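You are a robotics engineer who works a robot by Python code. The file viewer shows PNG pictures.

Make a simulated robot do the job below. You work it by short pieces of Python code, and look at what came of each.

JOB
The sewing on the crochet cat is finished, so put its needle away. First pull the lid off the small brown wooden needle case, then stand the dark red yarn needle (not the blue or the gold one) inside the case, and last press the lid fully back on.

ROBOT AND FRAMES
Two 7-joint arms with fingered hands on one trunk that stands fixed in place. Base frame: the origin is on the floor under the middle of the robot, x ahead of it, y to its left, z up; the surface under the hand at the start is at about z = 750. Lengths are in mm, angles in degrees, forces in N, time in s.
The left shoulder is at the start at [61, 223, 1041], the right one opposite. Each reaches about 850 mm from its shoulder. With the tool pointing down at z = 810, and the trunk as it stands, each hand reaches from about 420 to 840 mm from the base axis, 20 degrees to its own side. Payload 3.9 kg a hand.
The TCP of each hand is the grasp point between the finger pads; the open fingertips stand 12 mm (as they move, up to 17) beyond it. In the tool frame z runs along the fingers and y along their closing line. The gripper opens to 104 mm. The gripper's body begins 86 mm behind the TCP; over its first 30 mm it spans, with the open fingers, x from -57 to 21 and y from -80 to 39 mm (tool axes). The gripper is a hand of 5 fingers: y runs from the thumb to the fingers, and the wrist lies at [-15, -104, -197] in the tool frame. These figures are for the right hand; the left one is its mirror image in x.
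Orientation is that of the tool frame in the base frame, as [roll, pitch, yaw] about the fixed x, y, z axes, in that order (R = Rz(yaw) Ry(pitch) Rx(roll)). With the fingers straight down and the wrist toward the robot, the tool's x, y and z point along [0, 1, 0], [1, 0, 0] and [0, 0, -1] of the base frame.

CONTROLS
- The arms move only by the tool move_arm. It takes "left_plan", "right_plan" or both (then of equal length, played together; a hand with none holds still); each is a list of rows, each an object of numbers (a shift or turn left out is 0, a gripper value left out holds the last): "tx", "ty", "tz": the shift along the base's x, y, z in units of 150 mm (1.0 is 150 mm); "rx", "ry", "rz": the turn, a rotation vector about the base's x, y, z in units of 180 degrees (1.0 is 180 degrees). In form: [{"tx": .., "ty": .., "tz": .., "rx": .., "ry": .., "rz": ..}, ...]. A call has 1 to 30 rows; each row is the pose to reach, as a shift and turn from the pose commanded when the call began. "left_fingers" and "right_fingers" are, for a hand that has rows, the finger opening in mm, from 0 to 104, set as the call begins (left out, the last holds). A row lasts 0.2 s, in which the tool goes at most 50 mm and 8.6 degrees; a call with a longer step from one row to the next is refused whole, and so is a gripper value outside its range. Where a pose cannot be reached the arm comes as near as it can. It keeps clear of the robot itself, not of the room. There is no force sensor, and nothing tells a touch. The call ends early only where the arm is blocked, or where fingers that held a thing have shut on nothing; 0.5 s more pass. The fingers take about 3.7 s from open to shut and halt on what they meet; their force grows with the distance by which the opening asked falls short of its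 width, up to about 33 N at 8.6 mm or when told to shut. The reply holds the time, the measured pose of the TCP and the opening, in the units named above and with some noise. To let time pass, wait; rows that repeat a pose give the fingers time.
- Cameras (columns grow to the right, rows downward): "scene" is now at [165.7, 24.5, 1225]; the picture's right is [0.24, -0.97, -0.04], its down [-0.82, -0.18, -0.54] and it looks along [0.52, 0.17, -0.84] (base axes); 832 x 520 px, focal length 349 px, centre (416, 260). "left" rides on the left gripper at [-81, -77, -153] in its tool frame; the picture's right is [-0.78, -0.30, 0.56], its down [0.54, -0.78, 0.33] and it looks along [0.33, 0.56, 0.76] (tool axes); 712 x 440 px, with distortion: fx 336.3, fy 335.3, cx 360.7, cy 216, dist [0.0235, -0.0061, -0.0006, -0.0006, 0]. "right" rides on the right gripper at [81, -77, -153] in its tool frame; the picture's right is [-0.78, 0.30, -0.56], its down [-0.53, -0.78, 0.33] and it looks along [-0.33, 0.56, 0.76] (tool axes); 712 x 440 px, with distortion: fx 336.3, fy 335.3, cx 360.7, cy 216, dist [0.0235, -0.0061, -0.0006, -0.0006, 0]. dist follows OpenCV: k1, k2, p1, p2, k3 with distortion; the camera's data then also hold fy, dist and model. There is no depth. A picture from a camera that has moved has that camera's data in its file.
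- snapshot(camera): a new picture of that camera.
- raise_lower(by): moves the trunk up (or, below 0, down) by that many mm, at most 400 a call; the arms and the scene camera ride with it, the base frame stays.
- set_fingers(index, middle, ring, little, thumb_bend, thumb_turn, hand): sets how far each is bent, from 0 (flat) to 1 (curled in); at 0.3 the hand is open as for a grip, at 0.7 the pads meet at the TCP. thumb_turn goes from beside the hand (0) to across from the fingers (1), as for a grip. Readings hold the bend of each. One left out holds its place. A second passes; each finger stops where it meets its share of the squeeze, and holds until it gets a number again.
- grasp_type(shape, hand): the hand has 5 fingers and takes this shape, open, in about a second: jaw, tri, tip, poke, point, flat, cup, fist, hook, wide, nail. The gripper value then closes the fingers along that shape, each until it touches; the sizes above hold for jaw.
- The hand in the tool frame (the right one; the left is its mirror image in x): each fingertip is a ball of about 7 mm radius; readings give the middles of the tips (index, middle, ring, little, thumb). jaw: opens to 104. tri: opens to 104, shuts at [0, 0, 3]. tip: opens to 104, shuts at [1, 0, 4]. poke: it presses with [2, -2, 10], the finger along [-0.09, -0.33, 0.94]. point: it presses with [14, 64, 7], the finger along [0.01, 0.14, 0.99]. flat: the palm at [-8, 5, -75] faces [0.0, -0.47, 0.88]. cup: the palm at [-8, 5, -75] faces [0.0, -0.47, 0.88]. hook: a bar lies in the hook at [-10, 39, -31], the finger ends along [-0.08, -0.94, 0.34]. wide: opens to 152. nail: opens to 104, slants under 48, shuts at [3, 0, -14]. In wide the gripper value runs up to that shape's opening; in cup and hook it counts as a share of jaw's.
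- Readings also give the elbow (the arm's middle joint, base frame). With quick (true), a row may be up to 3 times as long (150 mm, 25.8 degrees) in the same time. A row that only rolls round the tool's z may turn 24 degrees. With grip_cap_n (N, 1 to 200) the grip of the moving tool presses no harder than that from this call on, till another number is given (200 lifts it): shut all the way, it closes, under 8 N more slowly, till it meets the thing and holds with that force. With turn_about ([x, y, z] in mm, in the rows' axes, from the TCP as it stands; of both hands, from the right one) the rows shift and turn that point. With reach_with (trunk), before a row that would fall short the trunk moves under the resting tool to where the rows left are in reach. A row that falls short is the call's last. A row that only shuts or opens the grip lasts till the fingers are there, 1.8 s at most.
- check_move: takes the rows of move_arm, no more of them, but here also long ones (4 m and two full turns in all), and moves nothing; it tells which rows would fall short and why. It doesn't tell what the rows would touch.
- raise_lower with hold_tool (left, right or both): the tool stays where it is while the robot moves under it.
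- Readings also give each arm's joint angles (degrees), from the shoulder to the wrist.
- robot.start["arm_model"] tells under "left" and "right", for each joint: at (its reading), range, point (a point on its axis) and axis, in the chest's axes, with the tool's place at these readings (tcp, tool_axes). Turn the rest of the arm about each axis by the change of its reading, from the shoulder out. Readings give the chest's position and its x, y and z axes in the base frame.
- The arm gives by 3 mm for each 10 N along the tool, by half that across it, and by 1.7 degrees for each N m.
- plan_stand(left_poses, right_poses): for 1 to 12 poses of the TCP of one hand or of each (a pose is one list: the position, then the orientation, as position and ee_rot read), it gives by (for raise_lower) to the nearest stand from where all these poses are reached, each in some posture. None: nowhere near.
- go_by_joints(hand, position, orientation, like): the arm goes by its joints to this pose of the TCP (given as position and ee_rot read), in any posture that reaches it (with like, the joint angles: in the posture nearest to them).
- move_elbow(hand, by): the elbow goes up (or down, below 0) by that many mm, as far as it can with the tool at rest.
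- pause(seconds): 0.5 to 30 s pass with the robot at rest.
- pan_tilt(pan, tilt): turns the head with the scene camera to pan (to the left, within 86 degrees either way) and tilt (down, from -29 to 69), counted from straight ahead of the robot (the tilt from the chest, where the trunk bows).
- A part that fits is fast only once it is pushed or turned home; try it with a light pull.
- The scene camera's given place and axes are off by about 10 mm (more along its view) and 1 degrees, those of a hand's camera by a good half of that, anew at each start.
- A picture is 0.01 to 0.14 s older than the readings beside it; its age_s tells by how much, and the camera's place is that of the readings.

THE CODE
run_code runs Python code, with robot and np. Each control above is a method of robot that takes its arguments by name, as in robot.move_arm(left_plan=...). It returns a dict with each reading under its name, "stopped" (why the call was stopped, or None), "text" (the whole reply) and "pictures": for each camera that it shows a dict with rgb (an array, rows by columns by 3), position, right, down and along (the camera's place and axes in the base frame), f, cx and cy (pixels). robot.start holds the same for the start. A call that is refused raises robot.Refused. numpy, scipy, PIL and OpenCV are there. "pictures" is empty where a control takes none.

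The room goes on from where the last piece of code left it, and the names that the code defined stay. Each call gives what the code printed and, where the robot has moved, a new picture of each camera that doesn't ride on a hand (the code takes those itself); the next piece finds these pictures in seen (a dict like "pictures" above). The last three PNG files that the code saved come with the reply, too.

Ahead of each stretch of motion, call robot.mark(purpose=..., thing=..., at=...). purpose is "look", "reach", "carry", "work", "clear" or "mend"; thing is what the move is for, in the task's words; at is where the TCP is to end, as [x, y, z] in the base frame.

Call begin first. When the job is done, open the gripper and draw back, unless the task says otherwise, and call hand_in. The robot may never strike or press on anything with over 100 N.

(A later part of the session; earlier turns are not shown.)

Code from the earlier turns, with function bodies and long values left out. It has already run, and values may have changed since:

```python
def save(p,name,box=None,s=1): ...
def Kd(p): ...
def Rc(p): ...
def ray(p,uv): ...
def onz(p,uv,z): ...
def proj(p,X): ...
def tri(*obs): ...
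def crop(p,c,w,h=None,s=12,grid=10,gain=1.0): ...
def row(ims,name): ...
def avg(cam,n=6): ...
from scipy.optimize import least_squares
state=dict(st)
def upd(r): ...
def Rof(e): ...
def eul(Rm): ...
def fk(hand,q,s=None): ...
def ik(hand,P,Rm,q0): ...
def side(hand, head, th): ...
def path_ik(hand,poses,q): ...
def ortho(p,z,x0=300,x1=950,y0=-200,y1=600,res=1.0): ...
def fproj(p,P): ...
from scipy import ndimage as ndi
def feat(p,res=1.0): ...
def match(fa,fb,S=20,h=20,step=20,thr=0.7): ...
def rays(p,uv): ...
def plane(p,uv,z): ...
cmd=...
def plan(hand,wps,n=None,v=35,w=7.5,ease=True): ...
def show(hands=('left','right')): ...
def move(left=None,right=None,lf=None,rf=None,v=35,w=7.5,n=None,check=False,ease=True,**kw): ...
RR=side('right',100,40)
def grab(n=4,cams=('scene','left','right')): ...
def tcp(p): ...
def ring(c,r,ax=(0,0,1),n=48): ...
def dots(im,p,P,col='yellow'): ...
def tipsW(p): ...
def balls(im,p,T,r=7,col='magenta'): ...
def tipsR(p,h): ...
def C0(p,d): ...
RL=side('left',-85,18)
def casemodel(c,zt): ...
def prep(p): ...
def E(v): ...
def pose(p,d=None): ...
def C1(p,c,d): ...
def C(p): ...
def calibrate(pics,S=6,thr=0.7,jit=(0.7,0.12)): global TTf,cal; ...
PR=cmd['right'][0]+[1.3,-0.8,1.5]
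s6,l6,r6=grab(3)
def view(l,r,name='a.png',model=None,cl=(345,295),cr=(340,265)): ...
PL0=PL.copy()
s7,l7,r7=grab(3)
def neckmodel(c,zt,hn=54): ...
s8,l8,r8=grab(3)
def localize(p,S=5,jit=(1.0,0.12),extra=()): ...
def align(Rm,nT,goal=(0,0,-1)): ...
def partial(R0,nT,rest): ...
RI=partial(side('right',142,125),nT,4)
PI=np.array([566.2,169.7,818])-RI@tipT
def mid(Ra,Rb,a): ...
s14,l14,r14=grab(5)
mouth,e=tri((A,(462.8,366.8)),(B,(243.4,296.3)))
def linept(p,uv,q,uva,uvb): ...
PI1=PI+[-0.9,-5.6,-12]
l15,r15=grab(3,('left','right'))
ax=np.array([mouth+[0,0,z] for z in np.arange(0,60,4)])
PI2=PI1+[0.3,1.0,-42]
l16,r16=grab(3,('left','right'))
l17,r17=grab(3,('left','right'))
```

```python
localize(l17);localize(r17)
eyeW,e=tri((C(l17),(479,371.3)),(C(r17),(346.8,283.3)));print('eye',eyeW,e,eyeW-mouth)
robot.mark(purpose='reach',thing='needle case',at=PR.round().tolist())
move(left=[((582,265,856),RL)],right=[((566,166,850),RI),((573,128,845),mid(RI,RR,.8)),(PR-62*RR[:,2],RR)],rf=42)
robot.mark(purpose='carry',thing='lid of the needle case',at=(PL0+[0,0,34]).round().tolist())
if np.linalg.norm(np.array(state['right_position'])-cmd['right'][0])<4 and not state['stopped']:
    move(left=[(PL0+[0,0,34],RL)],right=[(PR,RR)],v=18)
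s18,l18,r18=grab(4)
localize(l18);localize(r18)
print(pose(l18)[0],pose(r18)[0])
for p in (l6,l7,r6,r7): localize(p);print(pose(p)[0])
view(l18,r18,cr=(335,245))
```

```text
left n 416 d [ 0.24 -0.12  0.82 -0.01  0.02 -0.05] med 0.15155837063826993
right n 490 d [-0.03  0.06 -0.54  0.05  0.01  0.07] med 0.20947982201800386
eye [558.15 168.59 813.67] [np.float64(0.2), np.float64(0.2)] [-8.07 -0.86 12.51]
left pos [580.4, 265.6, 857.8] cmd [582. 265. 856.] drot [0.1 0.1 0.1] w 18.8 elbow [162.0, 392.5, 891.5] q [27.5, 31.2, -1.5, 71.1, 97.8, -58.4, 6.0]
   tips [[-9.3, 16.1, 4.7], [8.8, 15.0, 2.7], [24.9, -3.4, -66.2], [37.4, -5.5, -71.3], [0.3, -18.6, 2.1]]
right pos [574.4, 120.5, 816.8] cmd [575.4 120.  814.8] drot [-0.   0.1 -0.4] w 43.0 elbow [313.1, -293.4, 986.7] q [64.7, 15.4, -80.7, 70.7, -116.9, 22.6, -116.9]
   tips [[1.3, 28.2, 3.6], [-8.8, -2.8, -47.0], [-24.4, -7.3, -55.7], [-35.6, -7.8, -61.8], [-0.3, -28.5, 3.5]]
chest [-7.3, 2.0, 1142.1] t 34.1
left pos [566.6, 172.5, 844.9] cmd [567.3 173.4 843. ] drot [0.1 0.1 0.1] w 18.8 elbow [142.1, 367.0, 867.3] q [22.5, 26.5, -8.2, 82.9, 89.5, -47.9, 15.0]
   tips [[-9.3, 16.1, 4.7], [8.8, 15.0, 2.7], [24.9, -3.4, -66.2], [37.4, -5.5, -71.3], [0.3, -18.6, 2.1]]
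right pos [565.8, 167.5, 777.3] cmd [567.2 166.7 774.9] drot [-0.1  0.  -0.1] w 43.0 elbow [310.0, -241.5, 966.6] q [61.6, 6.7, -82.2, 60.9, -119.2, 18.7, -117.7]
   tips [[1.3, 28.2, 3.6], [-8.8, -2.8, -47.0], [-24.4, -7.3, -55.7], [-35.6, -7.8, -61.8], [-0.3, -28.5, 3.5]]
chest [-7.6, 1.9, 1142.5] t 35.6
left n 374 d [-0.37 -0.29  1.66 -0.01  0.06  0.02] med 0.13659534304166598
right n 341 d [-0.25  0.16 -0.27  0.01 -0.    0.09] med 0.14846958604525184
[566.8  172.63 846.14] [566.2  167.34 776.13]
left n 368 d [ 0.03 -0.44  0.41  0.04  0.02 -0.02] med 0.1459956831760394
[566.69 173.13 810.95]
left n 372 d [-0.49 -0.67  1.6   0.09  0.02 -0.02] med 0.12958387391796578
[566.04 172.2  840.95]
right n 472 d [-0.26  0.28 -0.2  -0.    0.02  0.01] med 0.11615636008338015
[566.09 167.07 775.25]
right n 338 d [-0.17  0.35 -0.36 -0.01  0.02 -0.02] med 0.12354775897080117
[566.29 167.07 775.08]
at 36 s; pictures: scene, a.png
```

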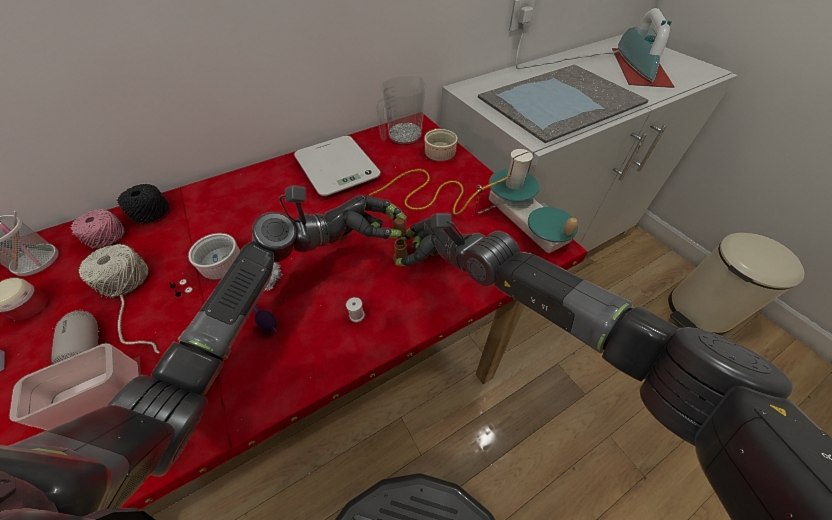

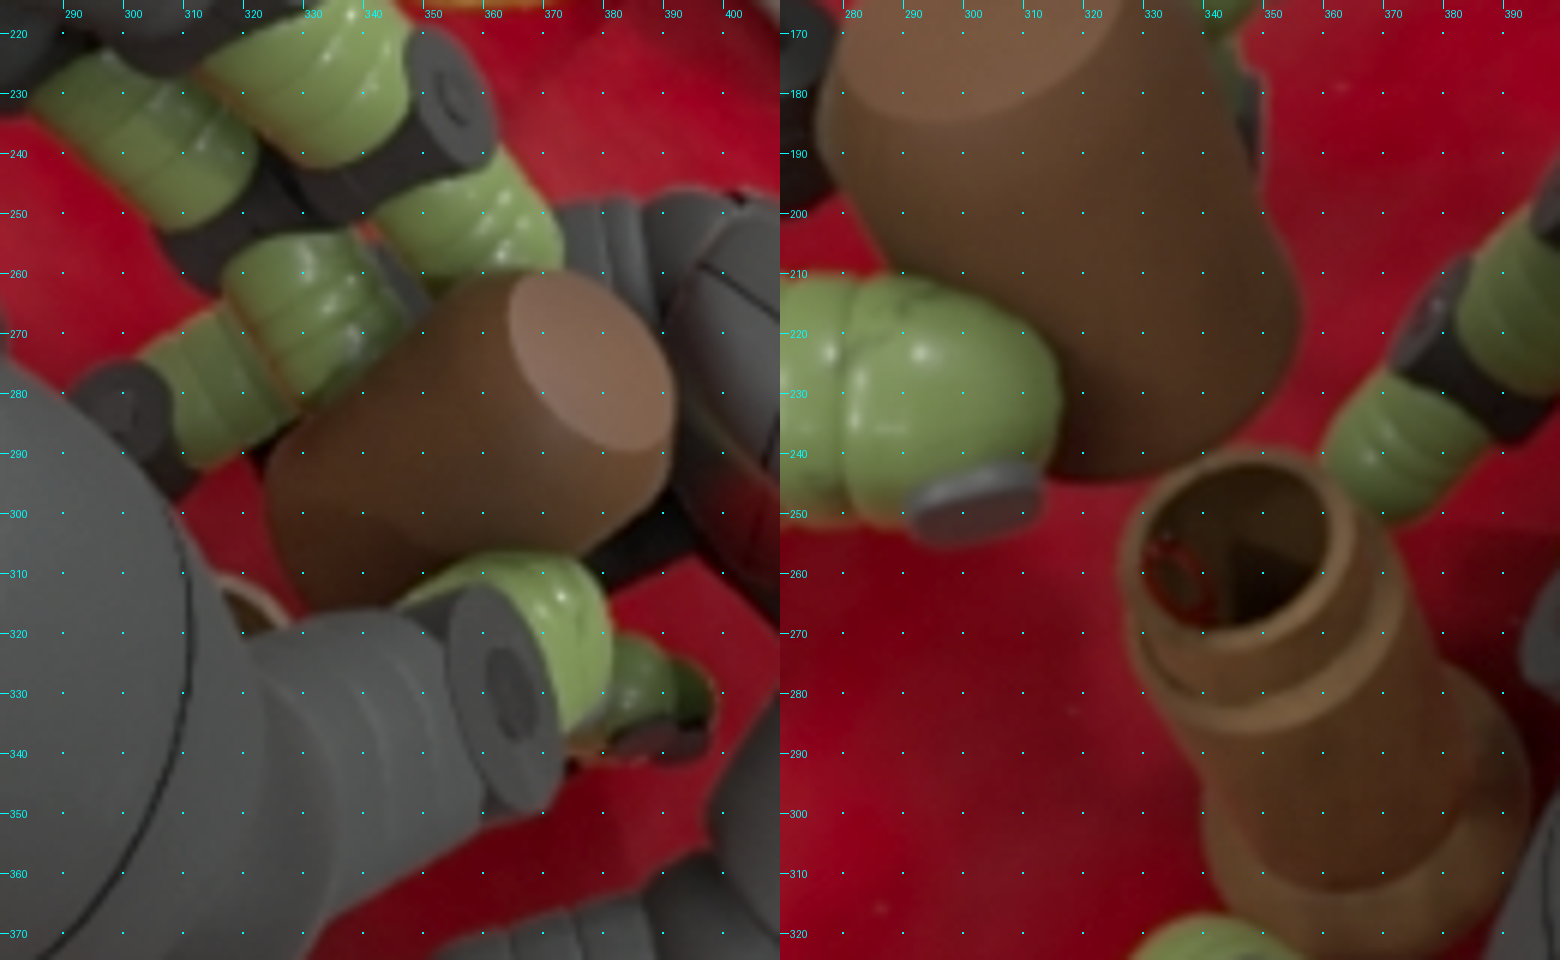

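```python
def samp(img,uv): return np.stack([ndi.map_coordinates(img[...,c],[uv[...,1],uv[...,0]],order=1) for c in range(3)],-1)
def contour(Q,c,ax,parts):
    ax=ax/np.linalg.norm(ax);v=Q['position']-c;u=v-(v@ax)*ax;D=np.linalg.norm(u);u/=D;w=np.cross(ax,u);P=[];T=[]
    for pt in parts:
        if pt[0]=='c':
            _,h,r,a0,a1=pt;t=np.radians(np.arange(a0,a1,6))[:,None]
            P.append(c+h*ax+r*(np.cos(t)*u+np.sin(t)*w));T.append(-np.sin(t)*u+np.cos(t)*w)
        else:
            _,h0,h1,r=pt;hs=np.arange(h0,h1,1.)[:,None]
            for sg in(1,-1):
                P.append(c+hs*ax+r*(r/D*u+sg*np.sqrt(1-(r/D)**2)*w));T.append(np.tile(sg*ax,(len(hs),1)))
    return np.vstack(P),np.vstack(T)
def fit(ps,x0,partsf,sig,R_=(3,2,1.5,1.5)):
    x=np.array(x0,float);Qs=[C(p) for p in ps]
    def pts(Q,x): return contour(Q,x[:3],np.array([np.radians(x[3]),np.radians(x[4]),1]),partsf(x))
    for rg in R_:
        obs=[]
        for Q in Qs:
            P,T=pts(Q,x);a=fproj(Q,P);t=fproj(Q,P+.1*T)-a;t/=np.linalg.norm(t,axis=1)[:,None];n=np.c_[-t[:,1],t[:,0]]
            s=np.arange(-rg,rg+.01,.1);img=Q['rgb'].astype(float)
            f=lambda o:samp(img,a[:,None]+n[:,None]*(s+o)[None,:,None])
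            g=np.linalg.norm(f(.8)-f(-.8),axis=2);k=g.argmax(1);e=a+n*s[k][:,None]
            ci=samp(img,e-1.8*n);ratio=ci[:,1]/(ci[:,0]+1)
            ok=(k>0)&(k<len(s)-1)&(g.max(1)>8)&(ratio<.82)&(ratio>.3)
            obs.append((e,n,ok))
        def res(x): return np.r_[np.concatenate([(((fproj(Q,pts(Q,x)[0])-e)*n).sum(1))[ok]/.4 for Q,(e,n,ok) in zip(Qs,obs)]),(x-x0)/sig]
        r=least_squares(res,x,loss='cauchy');x=r.x
    print('fit',x,'n',[o[2].sum() for o in obs],'med px',np.median(np.abs(r.fun))*.4)
    return x,[pts(Q,x)[0][o[2]] for Q,o in zip(Qs,obs)]
lidparts=lambda x:[('c',0,x[5],-90,91),('s',1,29,x[5]),('c',x[6],x[7],0,360)]
def fitlid(l,r):
    c=pose(l)[0]+np.array([566.2,169.6,791.5])-[566.69,173.13,810.95]
    return fit([l,r],np.r_[c,0,0,12,35.7,9],lidparts,np.array([5,5,5,5,5,.3,.5,.3]))
neckparts=lambda x:[('c',0,x[5],0,360),('c',0,x[6],-90,90),('c',-10,12,-80,80),('s',-40,-12,12)]
for l,r in ((l6,r6),(l7,r7),(l18,r18)): xl,pp=fitlid(l,r)
row([dots(crop(l18,(355,290),90,s=9,gain=1.4),l18,pp[0]),dots(crop(r18,(318,195),110,s=8,gain=1.4),r18,pp[1])],'a.png')
for ps in ([l8,r8],[l14,r14],[l14,r18],[l14,r7]):
    if ps[0] is l8: localize(l8)
    xn,pn=fit(ps,np.r_[mouth,0,0,8.2,9.9],neckparts,np.array([5,5,5,.3,.3,.3,.3]))
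```

```text
fit [566.64 169.39 794.51   0.29   0.34  12.69  33.16   9.09] n [np.int64(97), np.int64(110)] med px 0.11756524505737026
fit [566.05 168.59 823.83  -0.32  -0.36  12.56  33.22   9.03] n [np.int64(96), np.int64(108)] med px 0.20760120511202082
fit [566.24 169.18 829.5    0.24  -1.4   12.53  33.15   9.07] n [np.int64(102), np.int64(109)] med px 0.19285979900584627
left n 314 d [-0.42 -0.01  0.19 -0.03  0.01 -0.08] med 0.12508768434301487
fit [566.34 169.61 801.04   1.93  -0.19   8.34   8.28] n [np.int64(141), np.int64(124)] med px 0.1982084046537718
fit [566.37 169.56 801.29  -0.04  -1.07   8.23   8.22] n [np.int64(164), np.int64(148)] med px 0.10946659787204203
fit [566.36 169.44 801.23  -0.11  -0.04   8.24   8.17] n [np.int64(165), np.int64(106)] med px 0.2046121228729909
fit [566.55 169.34 801.16   1.9   -0.57   8.21   8.16] n [np.int64(145), np.int64(112)] med px 0.20374090069305822
at 36 s; pictures: a.png
```

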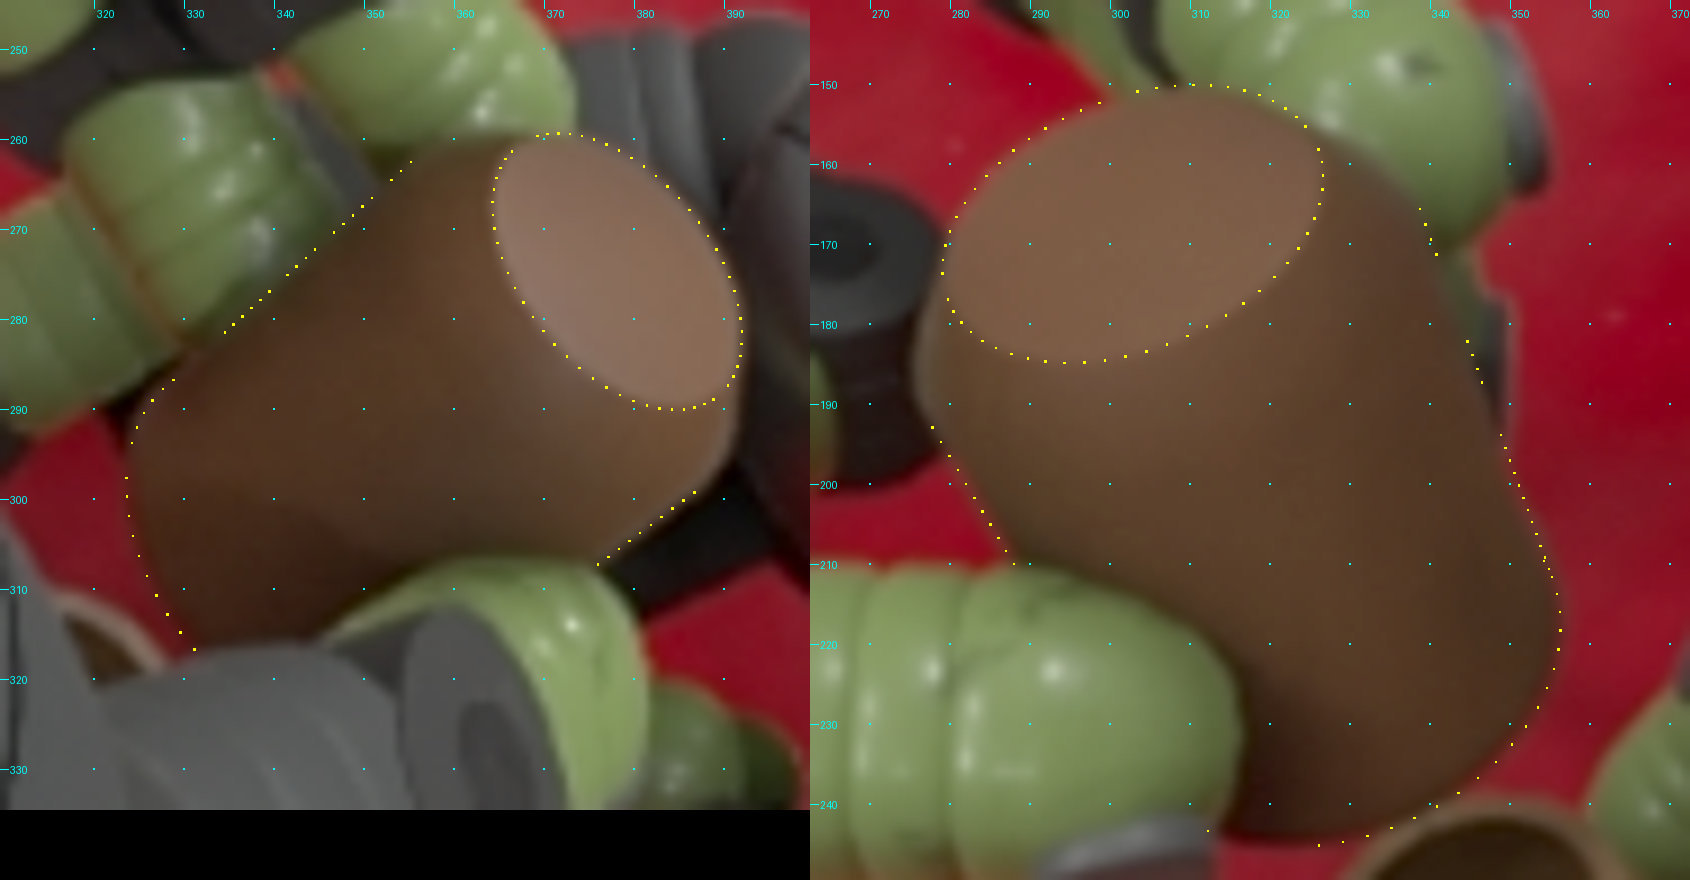

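```python
robot.mark(purpose='reach',thing='needle case',at=PR.round().tolist())
PR2=PR+[0,-0.2,-1]
move(right=[(PR2,RR)],rf=0,n=1,grip_cap_n=22)
dR=E([-1.5,0,0]);RL2=dR@RL
piv=xl[:3]-pose(l18)[0]
B0=cmd['left'][0]+piv-dR@piv+[0.3,0.2,0]
robot.mark(purpose='carry',thing='lid of the needle case',at=(B0+[0,0,-24]).round().tolist())
move(left=[(B0+[-3.5,-0.3,-10],RL2),(B0+[-3.5,-0.3,-21],RL2),(B0+[0,0,-24],RL2)],n=7)
s19,l19,r19=grab(4)
localize(l19);localize(r19)
xl,pp=fitlid(l19,r19)
view(l19,r19,model=neckmodel(np.array([566.5,169.4]),748.4,53))
```

```text
right pos [566.3, 166.4, 775.7] cmd [567.2 166.5 773.9] drot [-0.1  0.  -0.1] w 31.7 elbow [308.1, -239.6, 969.3] q [61.5, 6.7, -82.3, 60.6, -118.9, 18.5, -118.0]
   tips [[1.1, 21.8, 4.2], [-9.1, -4.0, -47.1], [-24.4, -7.3, -55.7], [-35.6, -7.8, -61.8], [-0.5, -22.8, 3.0]]
chest [-7.6, 2.0, 1142.5] t 36.3
left pos [566.9, 173.5, 826.1] cmd [567.6 174.1 818.9] drot [-0.1  0.1  0. ] w 18.6 elbow [142.2, 353.9, 860.9] q [21.9, 24.2, -6.9, 78.4, 93.1, -48.5, 8.7]
   tips [[-8.1, 15.4, 4.2], [8.2, 12.8, 1.4], [24.9, -3.4, -66.2], [37.4, -5.5, -71.3], [-4.3, -18.1, 2.9]]
chest [-9.7, 1.4, 1142.0] t 38.3
left n 353 d [-0.42  0.2   1.62 -0.07 -0.    0.01] med 0.13550758653505568
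right n 397 d [ 0.14  0.21 -0.37  0.    0.02  0.06] med 0.13114068118426303
fit [563.44 168.72 807.75   8.41   1.95  12.51  36.54   9.04] n [np.int64(80), np.int64(90)] med px 0.21367306694821836
at 38 s; pictures: scene, a.png
```

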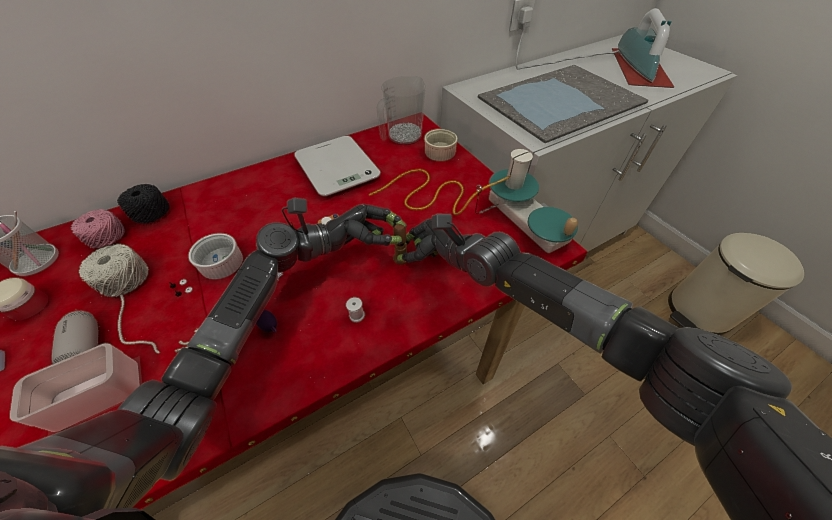

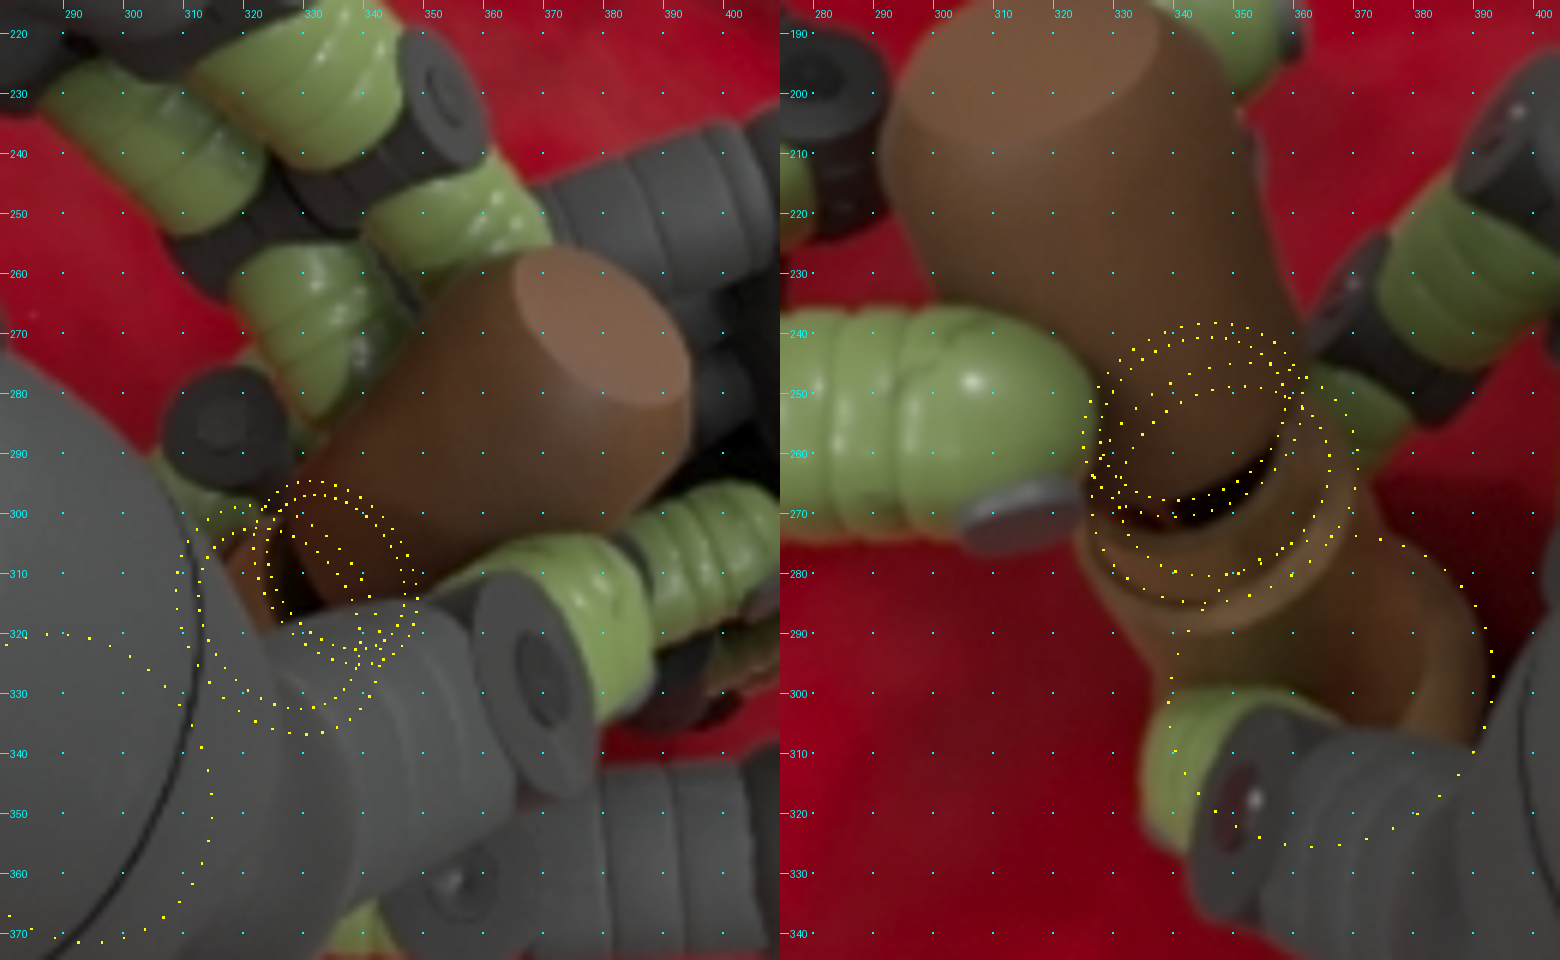

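```python
robot.mark(purpose='mend',thing='lid of the needle case',at=(B0+[0,0,-2]).round().tolist())
move(left=[(B0+[0,0,-2],RL2)],n=4)
s20,l20,r20=grab(6)
localize(l20);localize(r20)
xl,pp=fitlid(l20,r20);show(['right'])
view(l20,r20,cr=(335,245))
row([crop(r20,(345,265),70,s=13,gain=1.8),crop(s20,(402,242),44,s=20,gain=1.6)],'b.png')
```

```text
left pos [566.9, 173.7, 842.7] cmd [567.6 174.1 840.9] drot [0.1 0.2 0. ] w 18.9 elbow [139.5, 363.6, 864.0] q [22.4, 25.5, -7.4, 81.4, 91.3, -48.3, 13.1]
   tips [[-9.1, 15.5, 3.1], [8.4, 16.3, 3.6], [24.9, -3.4, -66.2], [37.4, -5.5, -71.3], [3.1, -18.2, 1.7]]
chest [-9.2, 1.6, 1141.9] t 39.5
left n 360 d [ 0.29 -0.66  0.68  0.    0.05  0.02] med 0.1238560254872425
right n 340 d [-0.01  0.39 -0.28  0.02 -0.02  0.08] med 0.11989840700524468
fit [568.91 169.04 825.47  -7.14   2.03  12.47  33.29   9.05] n [np.int64(108), np.int64(115)] med px 0.18070680221953575
right pos [566.3, 166.6, 775.9] cmd [567.2 166.5 773.9] drot [-0.1  0.  -0.1] w 16.5 elbow [308.1, -239.6, 969.3] q [61.5, 6.6, -82.3, 60.6, -119.0, 18.5, -118.0]
   tips [[1.7, 14.3, 3.3], [-8.9, -1.5, -58.8], [-25.3, -5.2, -65.2], [-37.0, -5.7, -70.3], [2.0, -17.8, 2.7]]
chest [-9.2, 1.6, 1141.9] t 39.5
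at 40 s; pictures: scene, a.png, b.png
```

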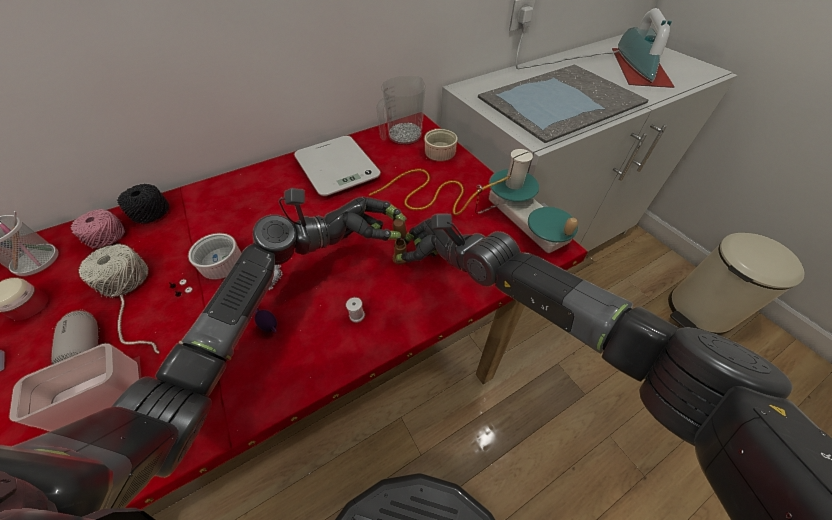

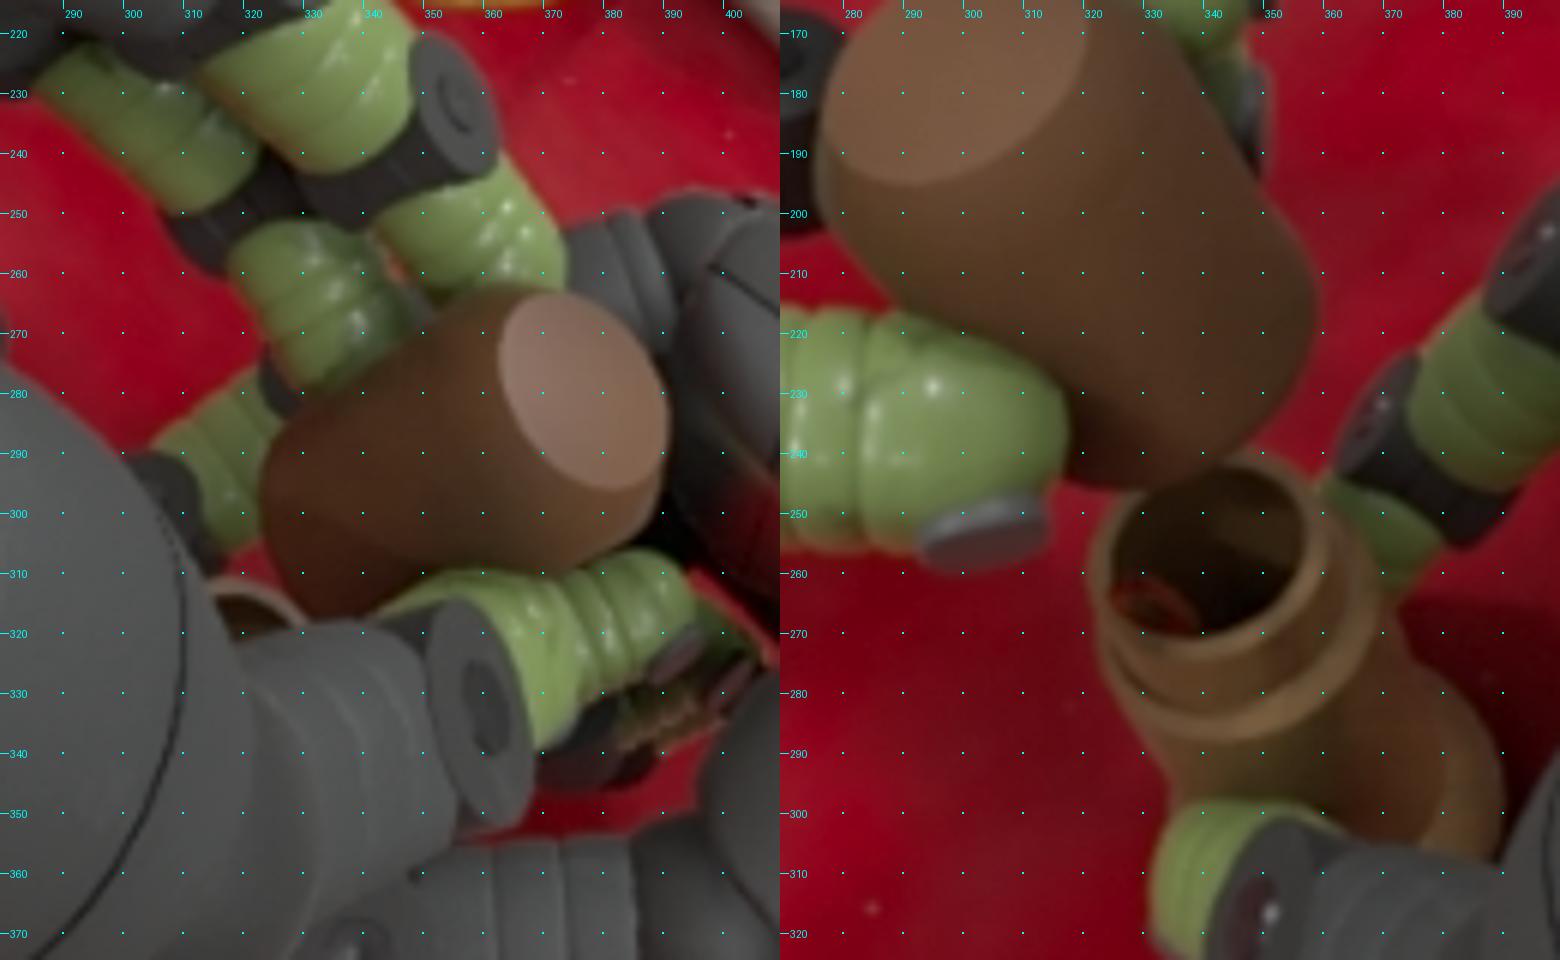

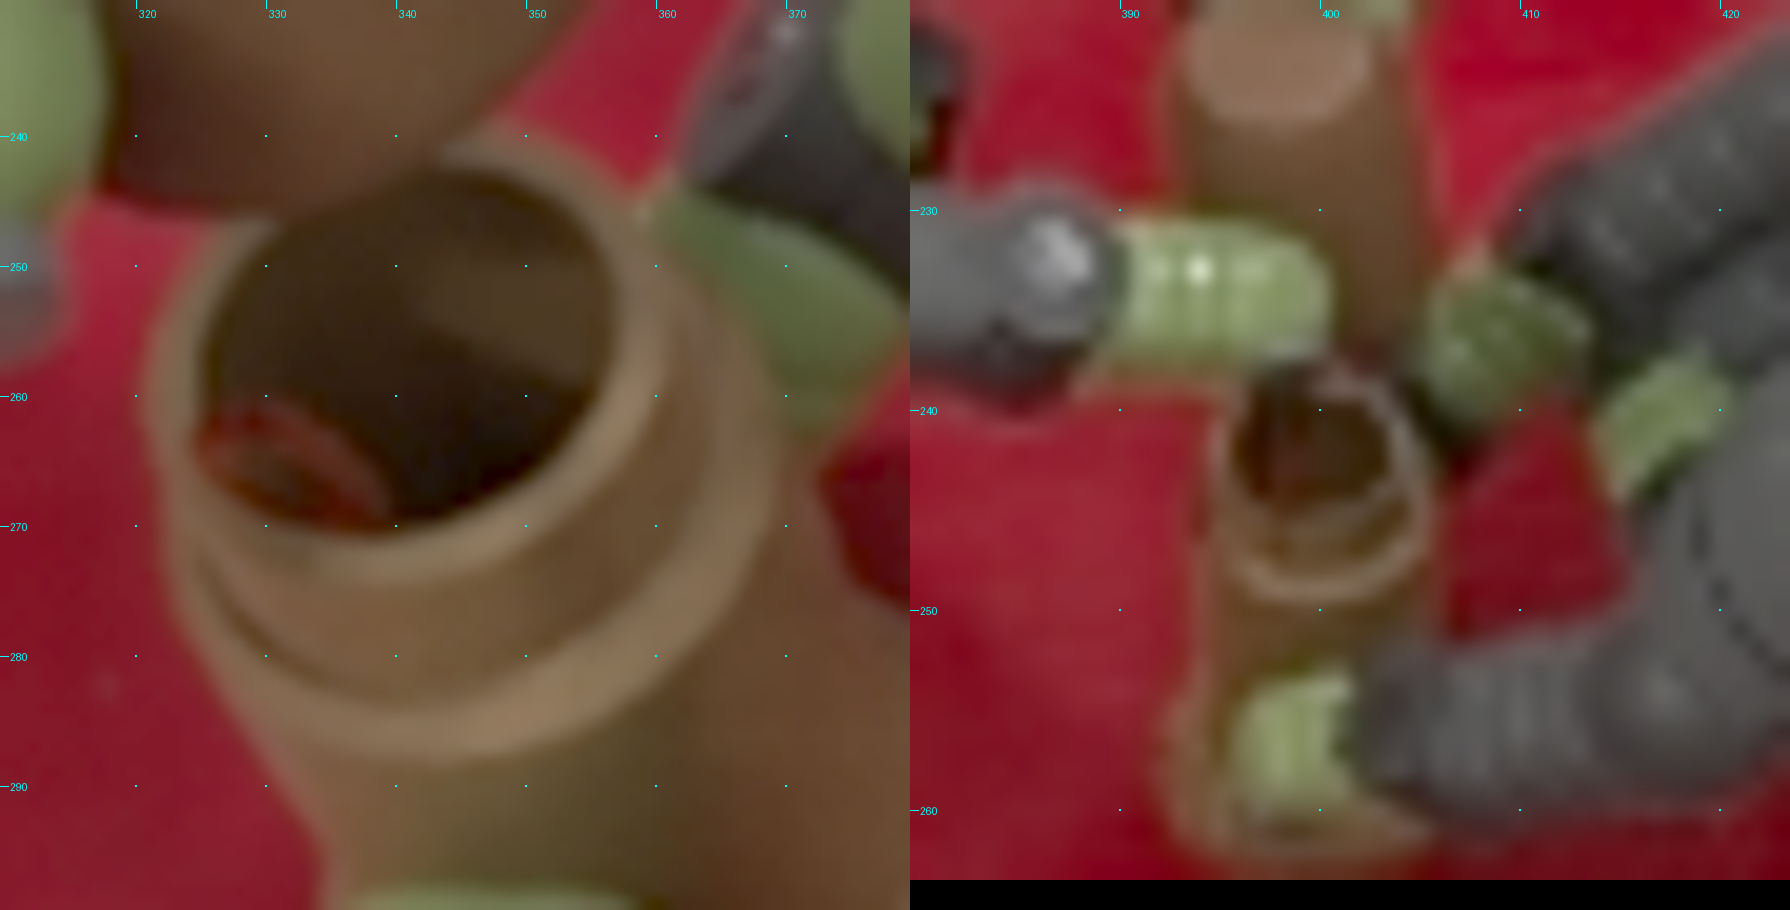

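```python
localize(s20,jit=(2,.2))
neckparts=lambda x:[('c',0,8.23,0,360),('c',-9,x[5],-80,80),('s',-38,-11,x[5])]
def fitneck(ps,c0): return fit(ps,np.r_[c0,0,0,12.4],neckparts,np.array([5,5,3,3,3,.1]),R_=(3,2,1.5,1.2,1.2))
xn,pn=fitneck([l14,r18],mouth)
xn,pn=fitneck([l20,r20,s20],mouth+[-2.5,.5,1])
row([dots(crop(l20,(320,315),40,s=12,gain=1.6),l20,pn[0]),dots(crop(r20,(355,275),90,s=10,gain=1.6),r20,pn[1]),dots(crop(s20,(400,250),30,s=16,gain=1.6),s20,pn[2])],'a.png')
print(plane(C(r18),[(332.5,255)],813.7),plane(C(r20),[(326,263)],813.7),plane(C(r20),[(326,263)],815),tri((C(r20),(326,263)),(C(s20),(397,239.5))))
print(fproj(C(s20),plane(C(r20),[(326,263)],814)))
```

```text
scene n 644 d [-0.03 -0.7  -0.14 -0.02  0.02 -0.01] med 0.1576996931415522
fit [566.35 169.54 801.2   -0.    -0.43  12.75] n [np.int64(136), np.int64(100)] med px 0.1065173985010169
fit [564.05 169.4  803.29   1.28   0.18  12.59] n [np.int64(11), np.int64(92), np.int64(110)] med px 0.2075788060033723
[[558.72 168.32 813.7 ]] [[553.83 168.1  813.7 ]] [[553.3  167.28 815.  ]] (array([555.16, 169.91, 816.01]), [np.float64(3.2), np.float64(3.2)])
[[398.64 242.26]]
at 40 s; pictures: a.png
```

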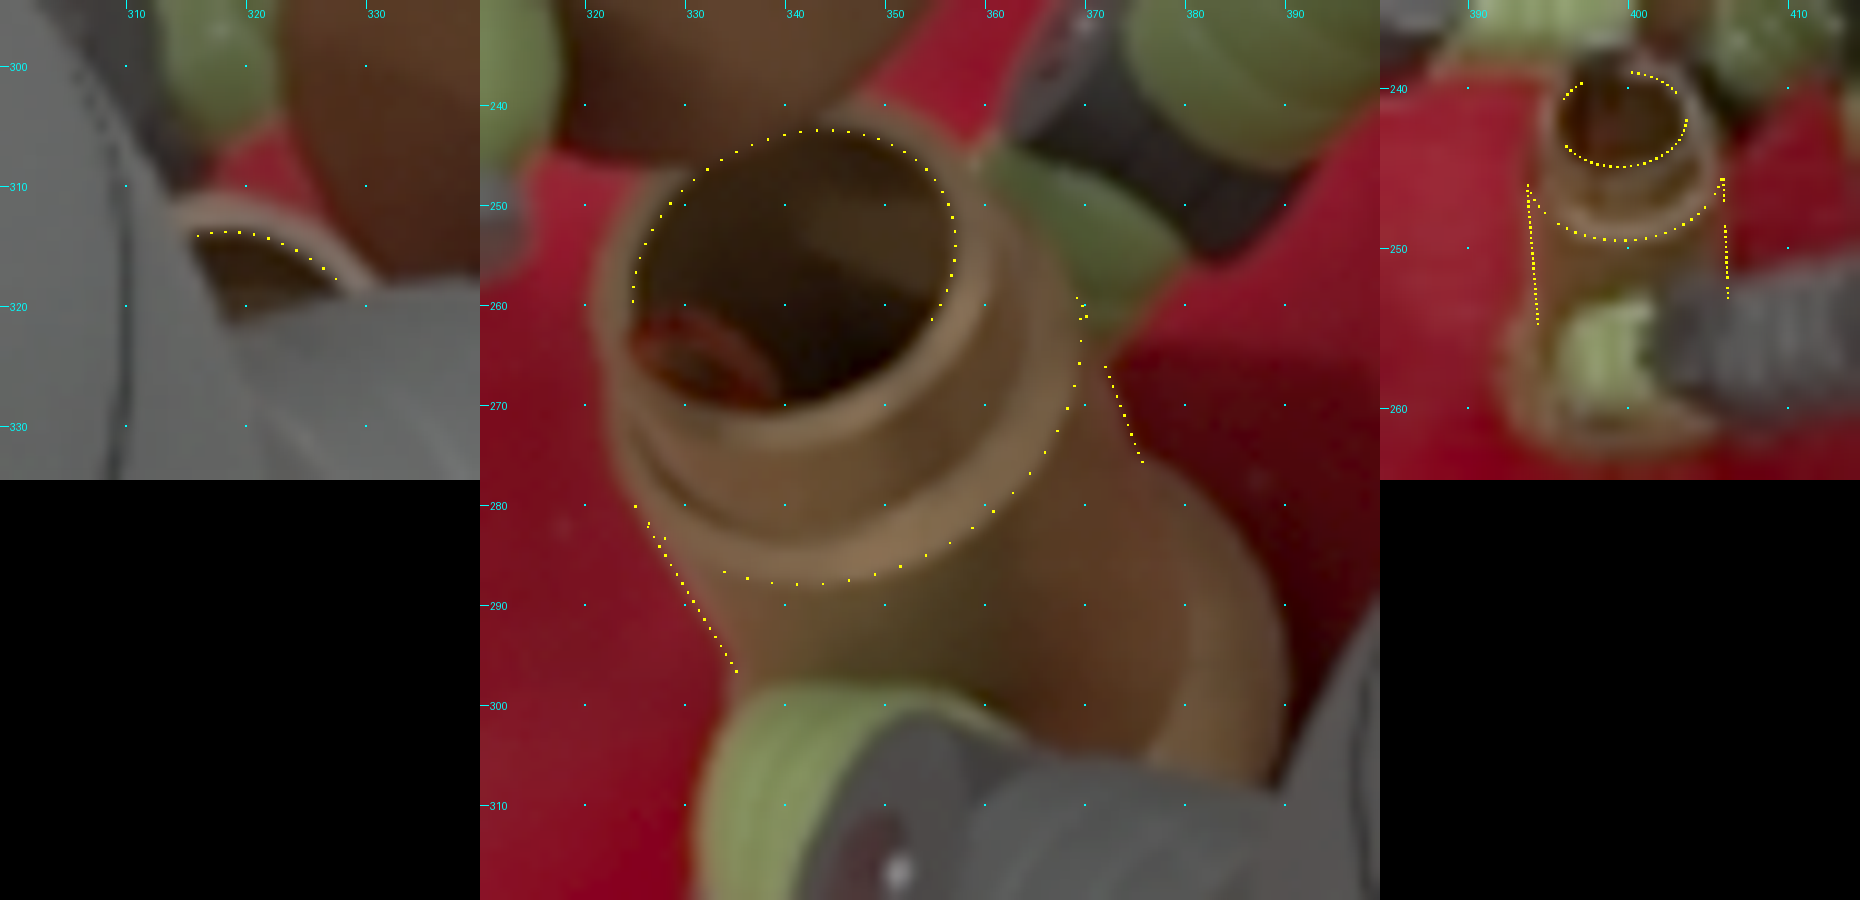

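```python
PR3=PR2+[0,0,-2.2]
robot.mark(purpose='mend',thing='needle case',at=PR3.round().tolist())
move(right=[(PR3,RR)],n=3);show(['left'])
def meas(cn):
    s,l,r=grab(4);localize(l);localize(r);localize(s,jit=(2,.2))
    xl,pp=fitlid(l,r);xl,pp=fit([l,r],np.r_[xl[:5],12.5,33.2,9.05],lidparts,np.array([5,5,5,5,5,.1,.1,.1]))
    xn,pn=fitneck([l,r,s],cn)
    return s,l,r,xl,xn,pp,pn
s21,l21,r21,xl,xn,pp,pn=meas(xn[:3]-[0,0,2])
view(l21,r21,cr=(335,245))
```

```text
right pos [564.2, 167.9, 772.9] cmd [567.2 166.5 771.7] drot [-0.1  0.   0.1] w 16.5 elbow [307.7, -241.8, 967.9] q [61.3, 6.6, -82.3, 60.5, -119.0, 18.3, -118.0]
   tips [[1.7, 14.3, 3.3], [-8.9, -1.5, -58.8], [-25.3, -5.2, -65.2], [-37.0, -5.7, -70.3], [2.0, -17.8, 2.7]]
chest [-9.2, 1.5, 1141.9] t 40.4
left pos [566.9, 173.7, 842.8] cmd [567.6 174.1 840.9] drot [-0.   0.2  0. ] w 18.9 elbow [139.5, 363.6, 864.0] q [22.4, 25.5, -7.4, 81.4, 91.3, -48.3, 13.1]
   tips [[-9.1, 15.5, 3.1], [9.1, 15.3, 3.0], [24.9, -3.4, -66.2], [37.4, -5.5, -71.3], [1.0, -17.8, 2.8]]
chest [-9.2, 1.5, 1141.9] t 40.4
left n 366 d [ 0.37 -0.74  0.59  0.06  0.02  0.01] med 0.13177908015276785
right n 343 d [ 0.03 -0.45  0.3   0.03  0.04 -0.06] med 0.13770218824873837
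scene n 647 d [-0.09 -0.58 -0.14 -0.02  0.02 -0.01] med 0.1671485406342157
fit [567.79 168.92 825.95  -3.57   1.78  12.51  33.13   9.06] n [np.int64(103), np.int64(114)] med px 0.17947145785531823
fit [567.79 168.93 825.9   -3.57   1.75  12.51  33.18   9.06] n [np.int64(104), np.int64(112)] med px 0.15304008019871013
fit [563.56 169.85 801.5   -0.04  -0.28  12.71] n [np.int64(6), np.int64(100), np.int64(120)] med px 0.1978161123368859
at 40 s; pictures: scene, a.png
```

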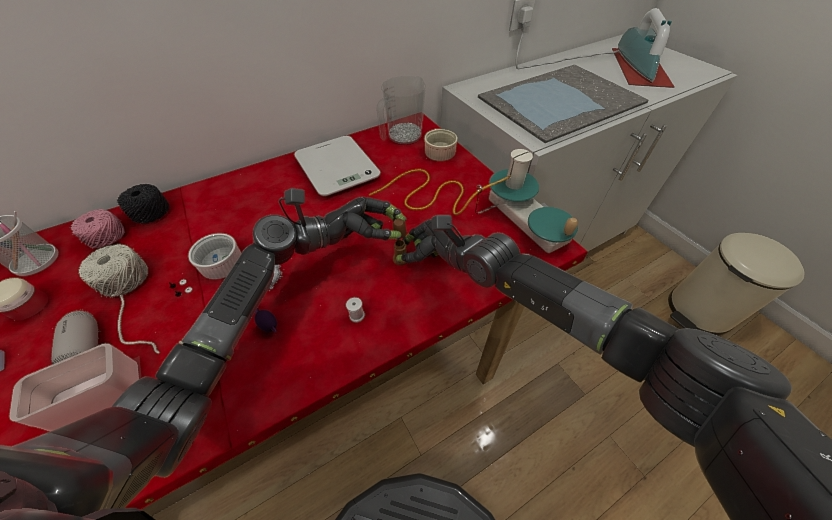

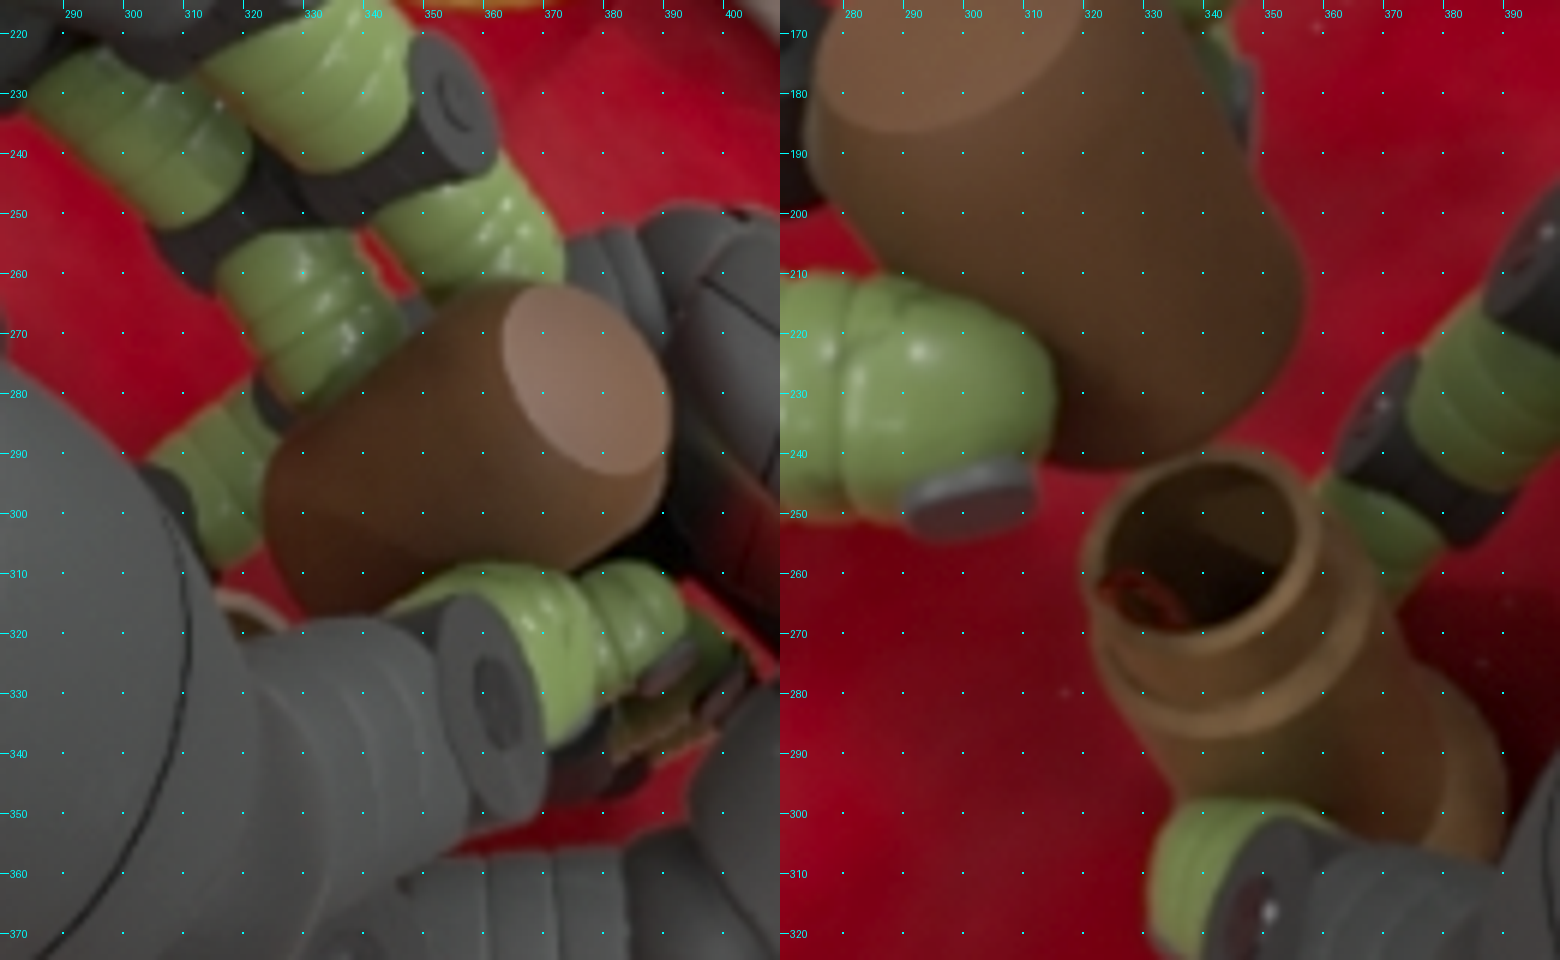

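```python
eyeW=plane(C(r21),[(324,262.5)],813.7)[0];print(eyeW)
def lidcmd(xl,l,target,tilt):
    dR=E([tilt[1],-tilt[0],0]);piv=xl[:3]-pose(l)[0]
    return cmd['left'][0]+piv-dR@piv+np.array(target)-xl[:3],dR@cmd['left'][1]
B,RL3=lidcmd(xl,l21,(556,168.8,808),(-2.6,1.7))
robot.mark(purpose='carry',thing='lid of the needle case',at=B.round().tolist())
move(left=[(B+[0,0,12],RL3),(B,RL3)],n=6)
s22,l22,r22,xl,xn_,pp,pn=meas(xn[:3])
view(l22,r22,cr=(335,245))
```

```text
[552.4  167.57 813.7 ]
left pos [555.1, 171.9, 827.3] cmd [556.6 173.4 823.1] drot [0.2 0.  0.3] w 18.7 elbow [129.5, 364.2, 862.7] q [20.6, 26.6, -8.5, 83.0, 88.9, -47.9, 15.8]
   tips [[-9.1, 15.5, 3.1], [9.1, 15.3, 3.0], [24.9, -3.4, -66.2], [37.4, -5.5, -71.3], [-0.3, -17.7, 3.3]]
chest [-9.3, 1.6, 1141.9] t 41.9
left n 389 d [ 0.01 -0.37  0.22 -0.01 -0.   -0.11] med 0.13783273469883284
right n 417 d [-0.02 -0.47  0.28  0.02  0.03  0.01] med 0.1279159774207983
scene n 738 d [ 0.04 -0.64 -0.11 -0.02  0.01 -0.01] med 0.1485762944587634
fit [554.75 168.27 809.62   1.66  -0.14  12.68  33.23   9.05] n [np.int64(96), np.int64(109)] med px 0.19244399061144352
fit [554.73 168.28 809.63   1.72  -0.15  12.67  33.21   9.05] n [np.int64(96), np.int64(108)] med px 0.19398355026103392
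fit [563.87 169.99 800.7    1.45   0.88  12.57] n [np.int64(19), np.int64(63), np.int64(57)] med px 0.20276431198887823
at 42 s; pictures: scene, a.png
```

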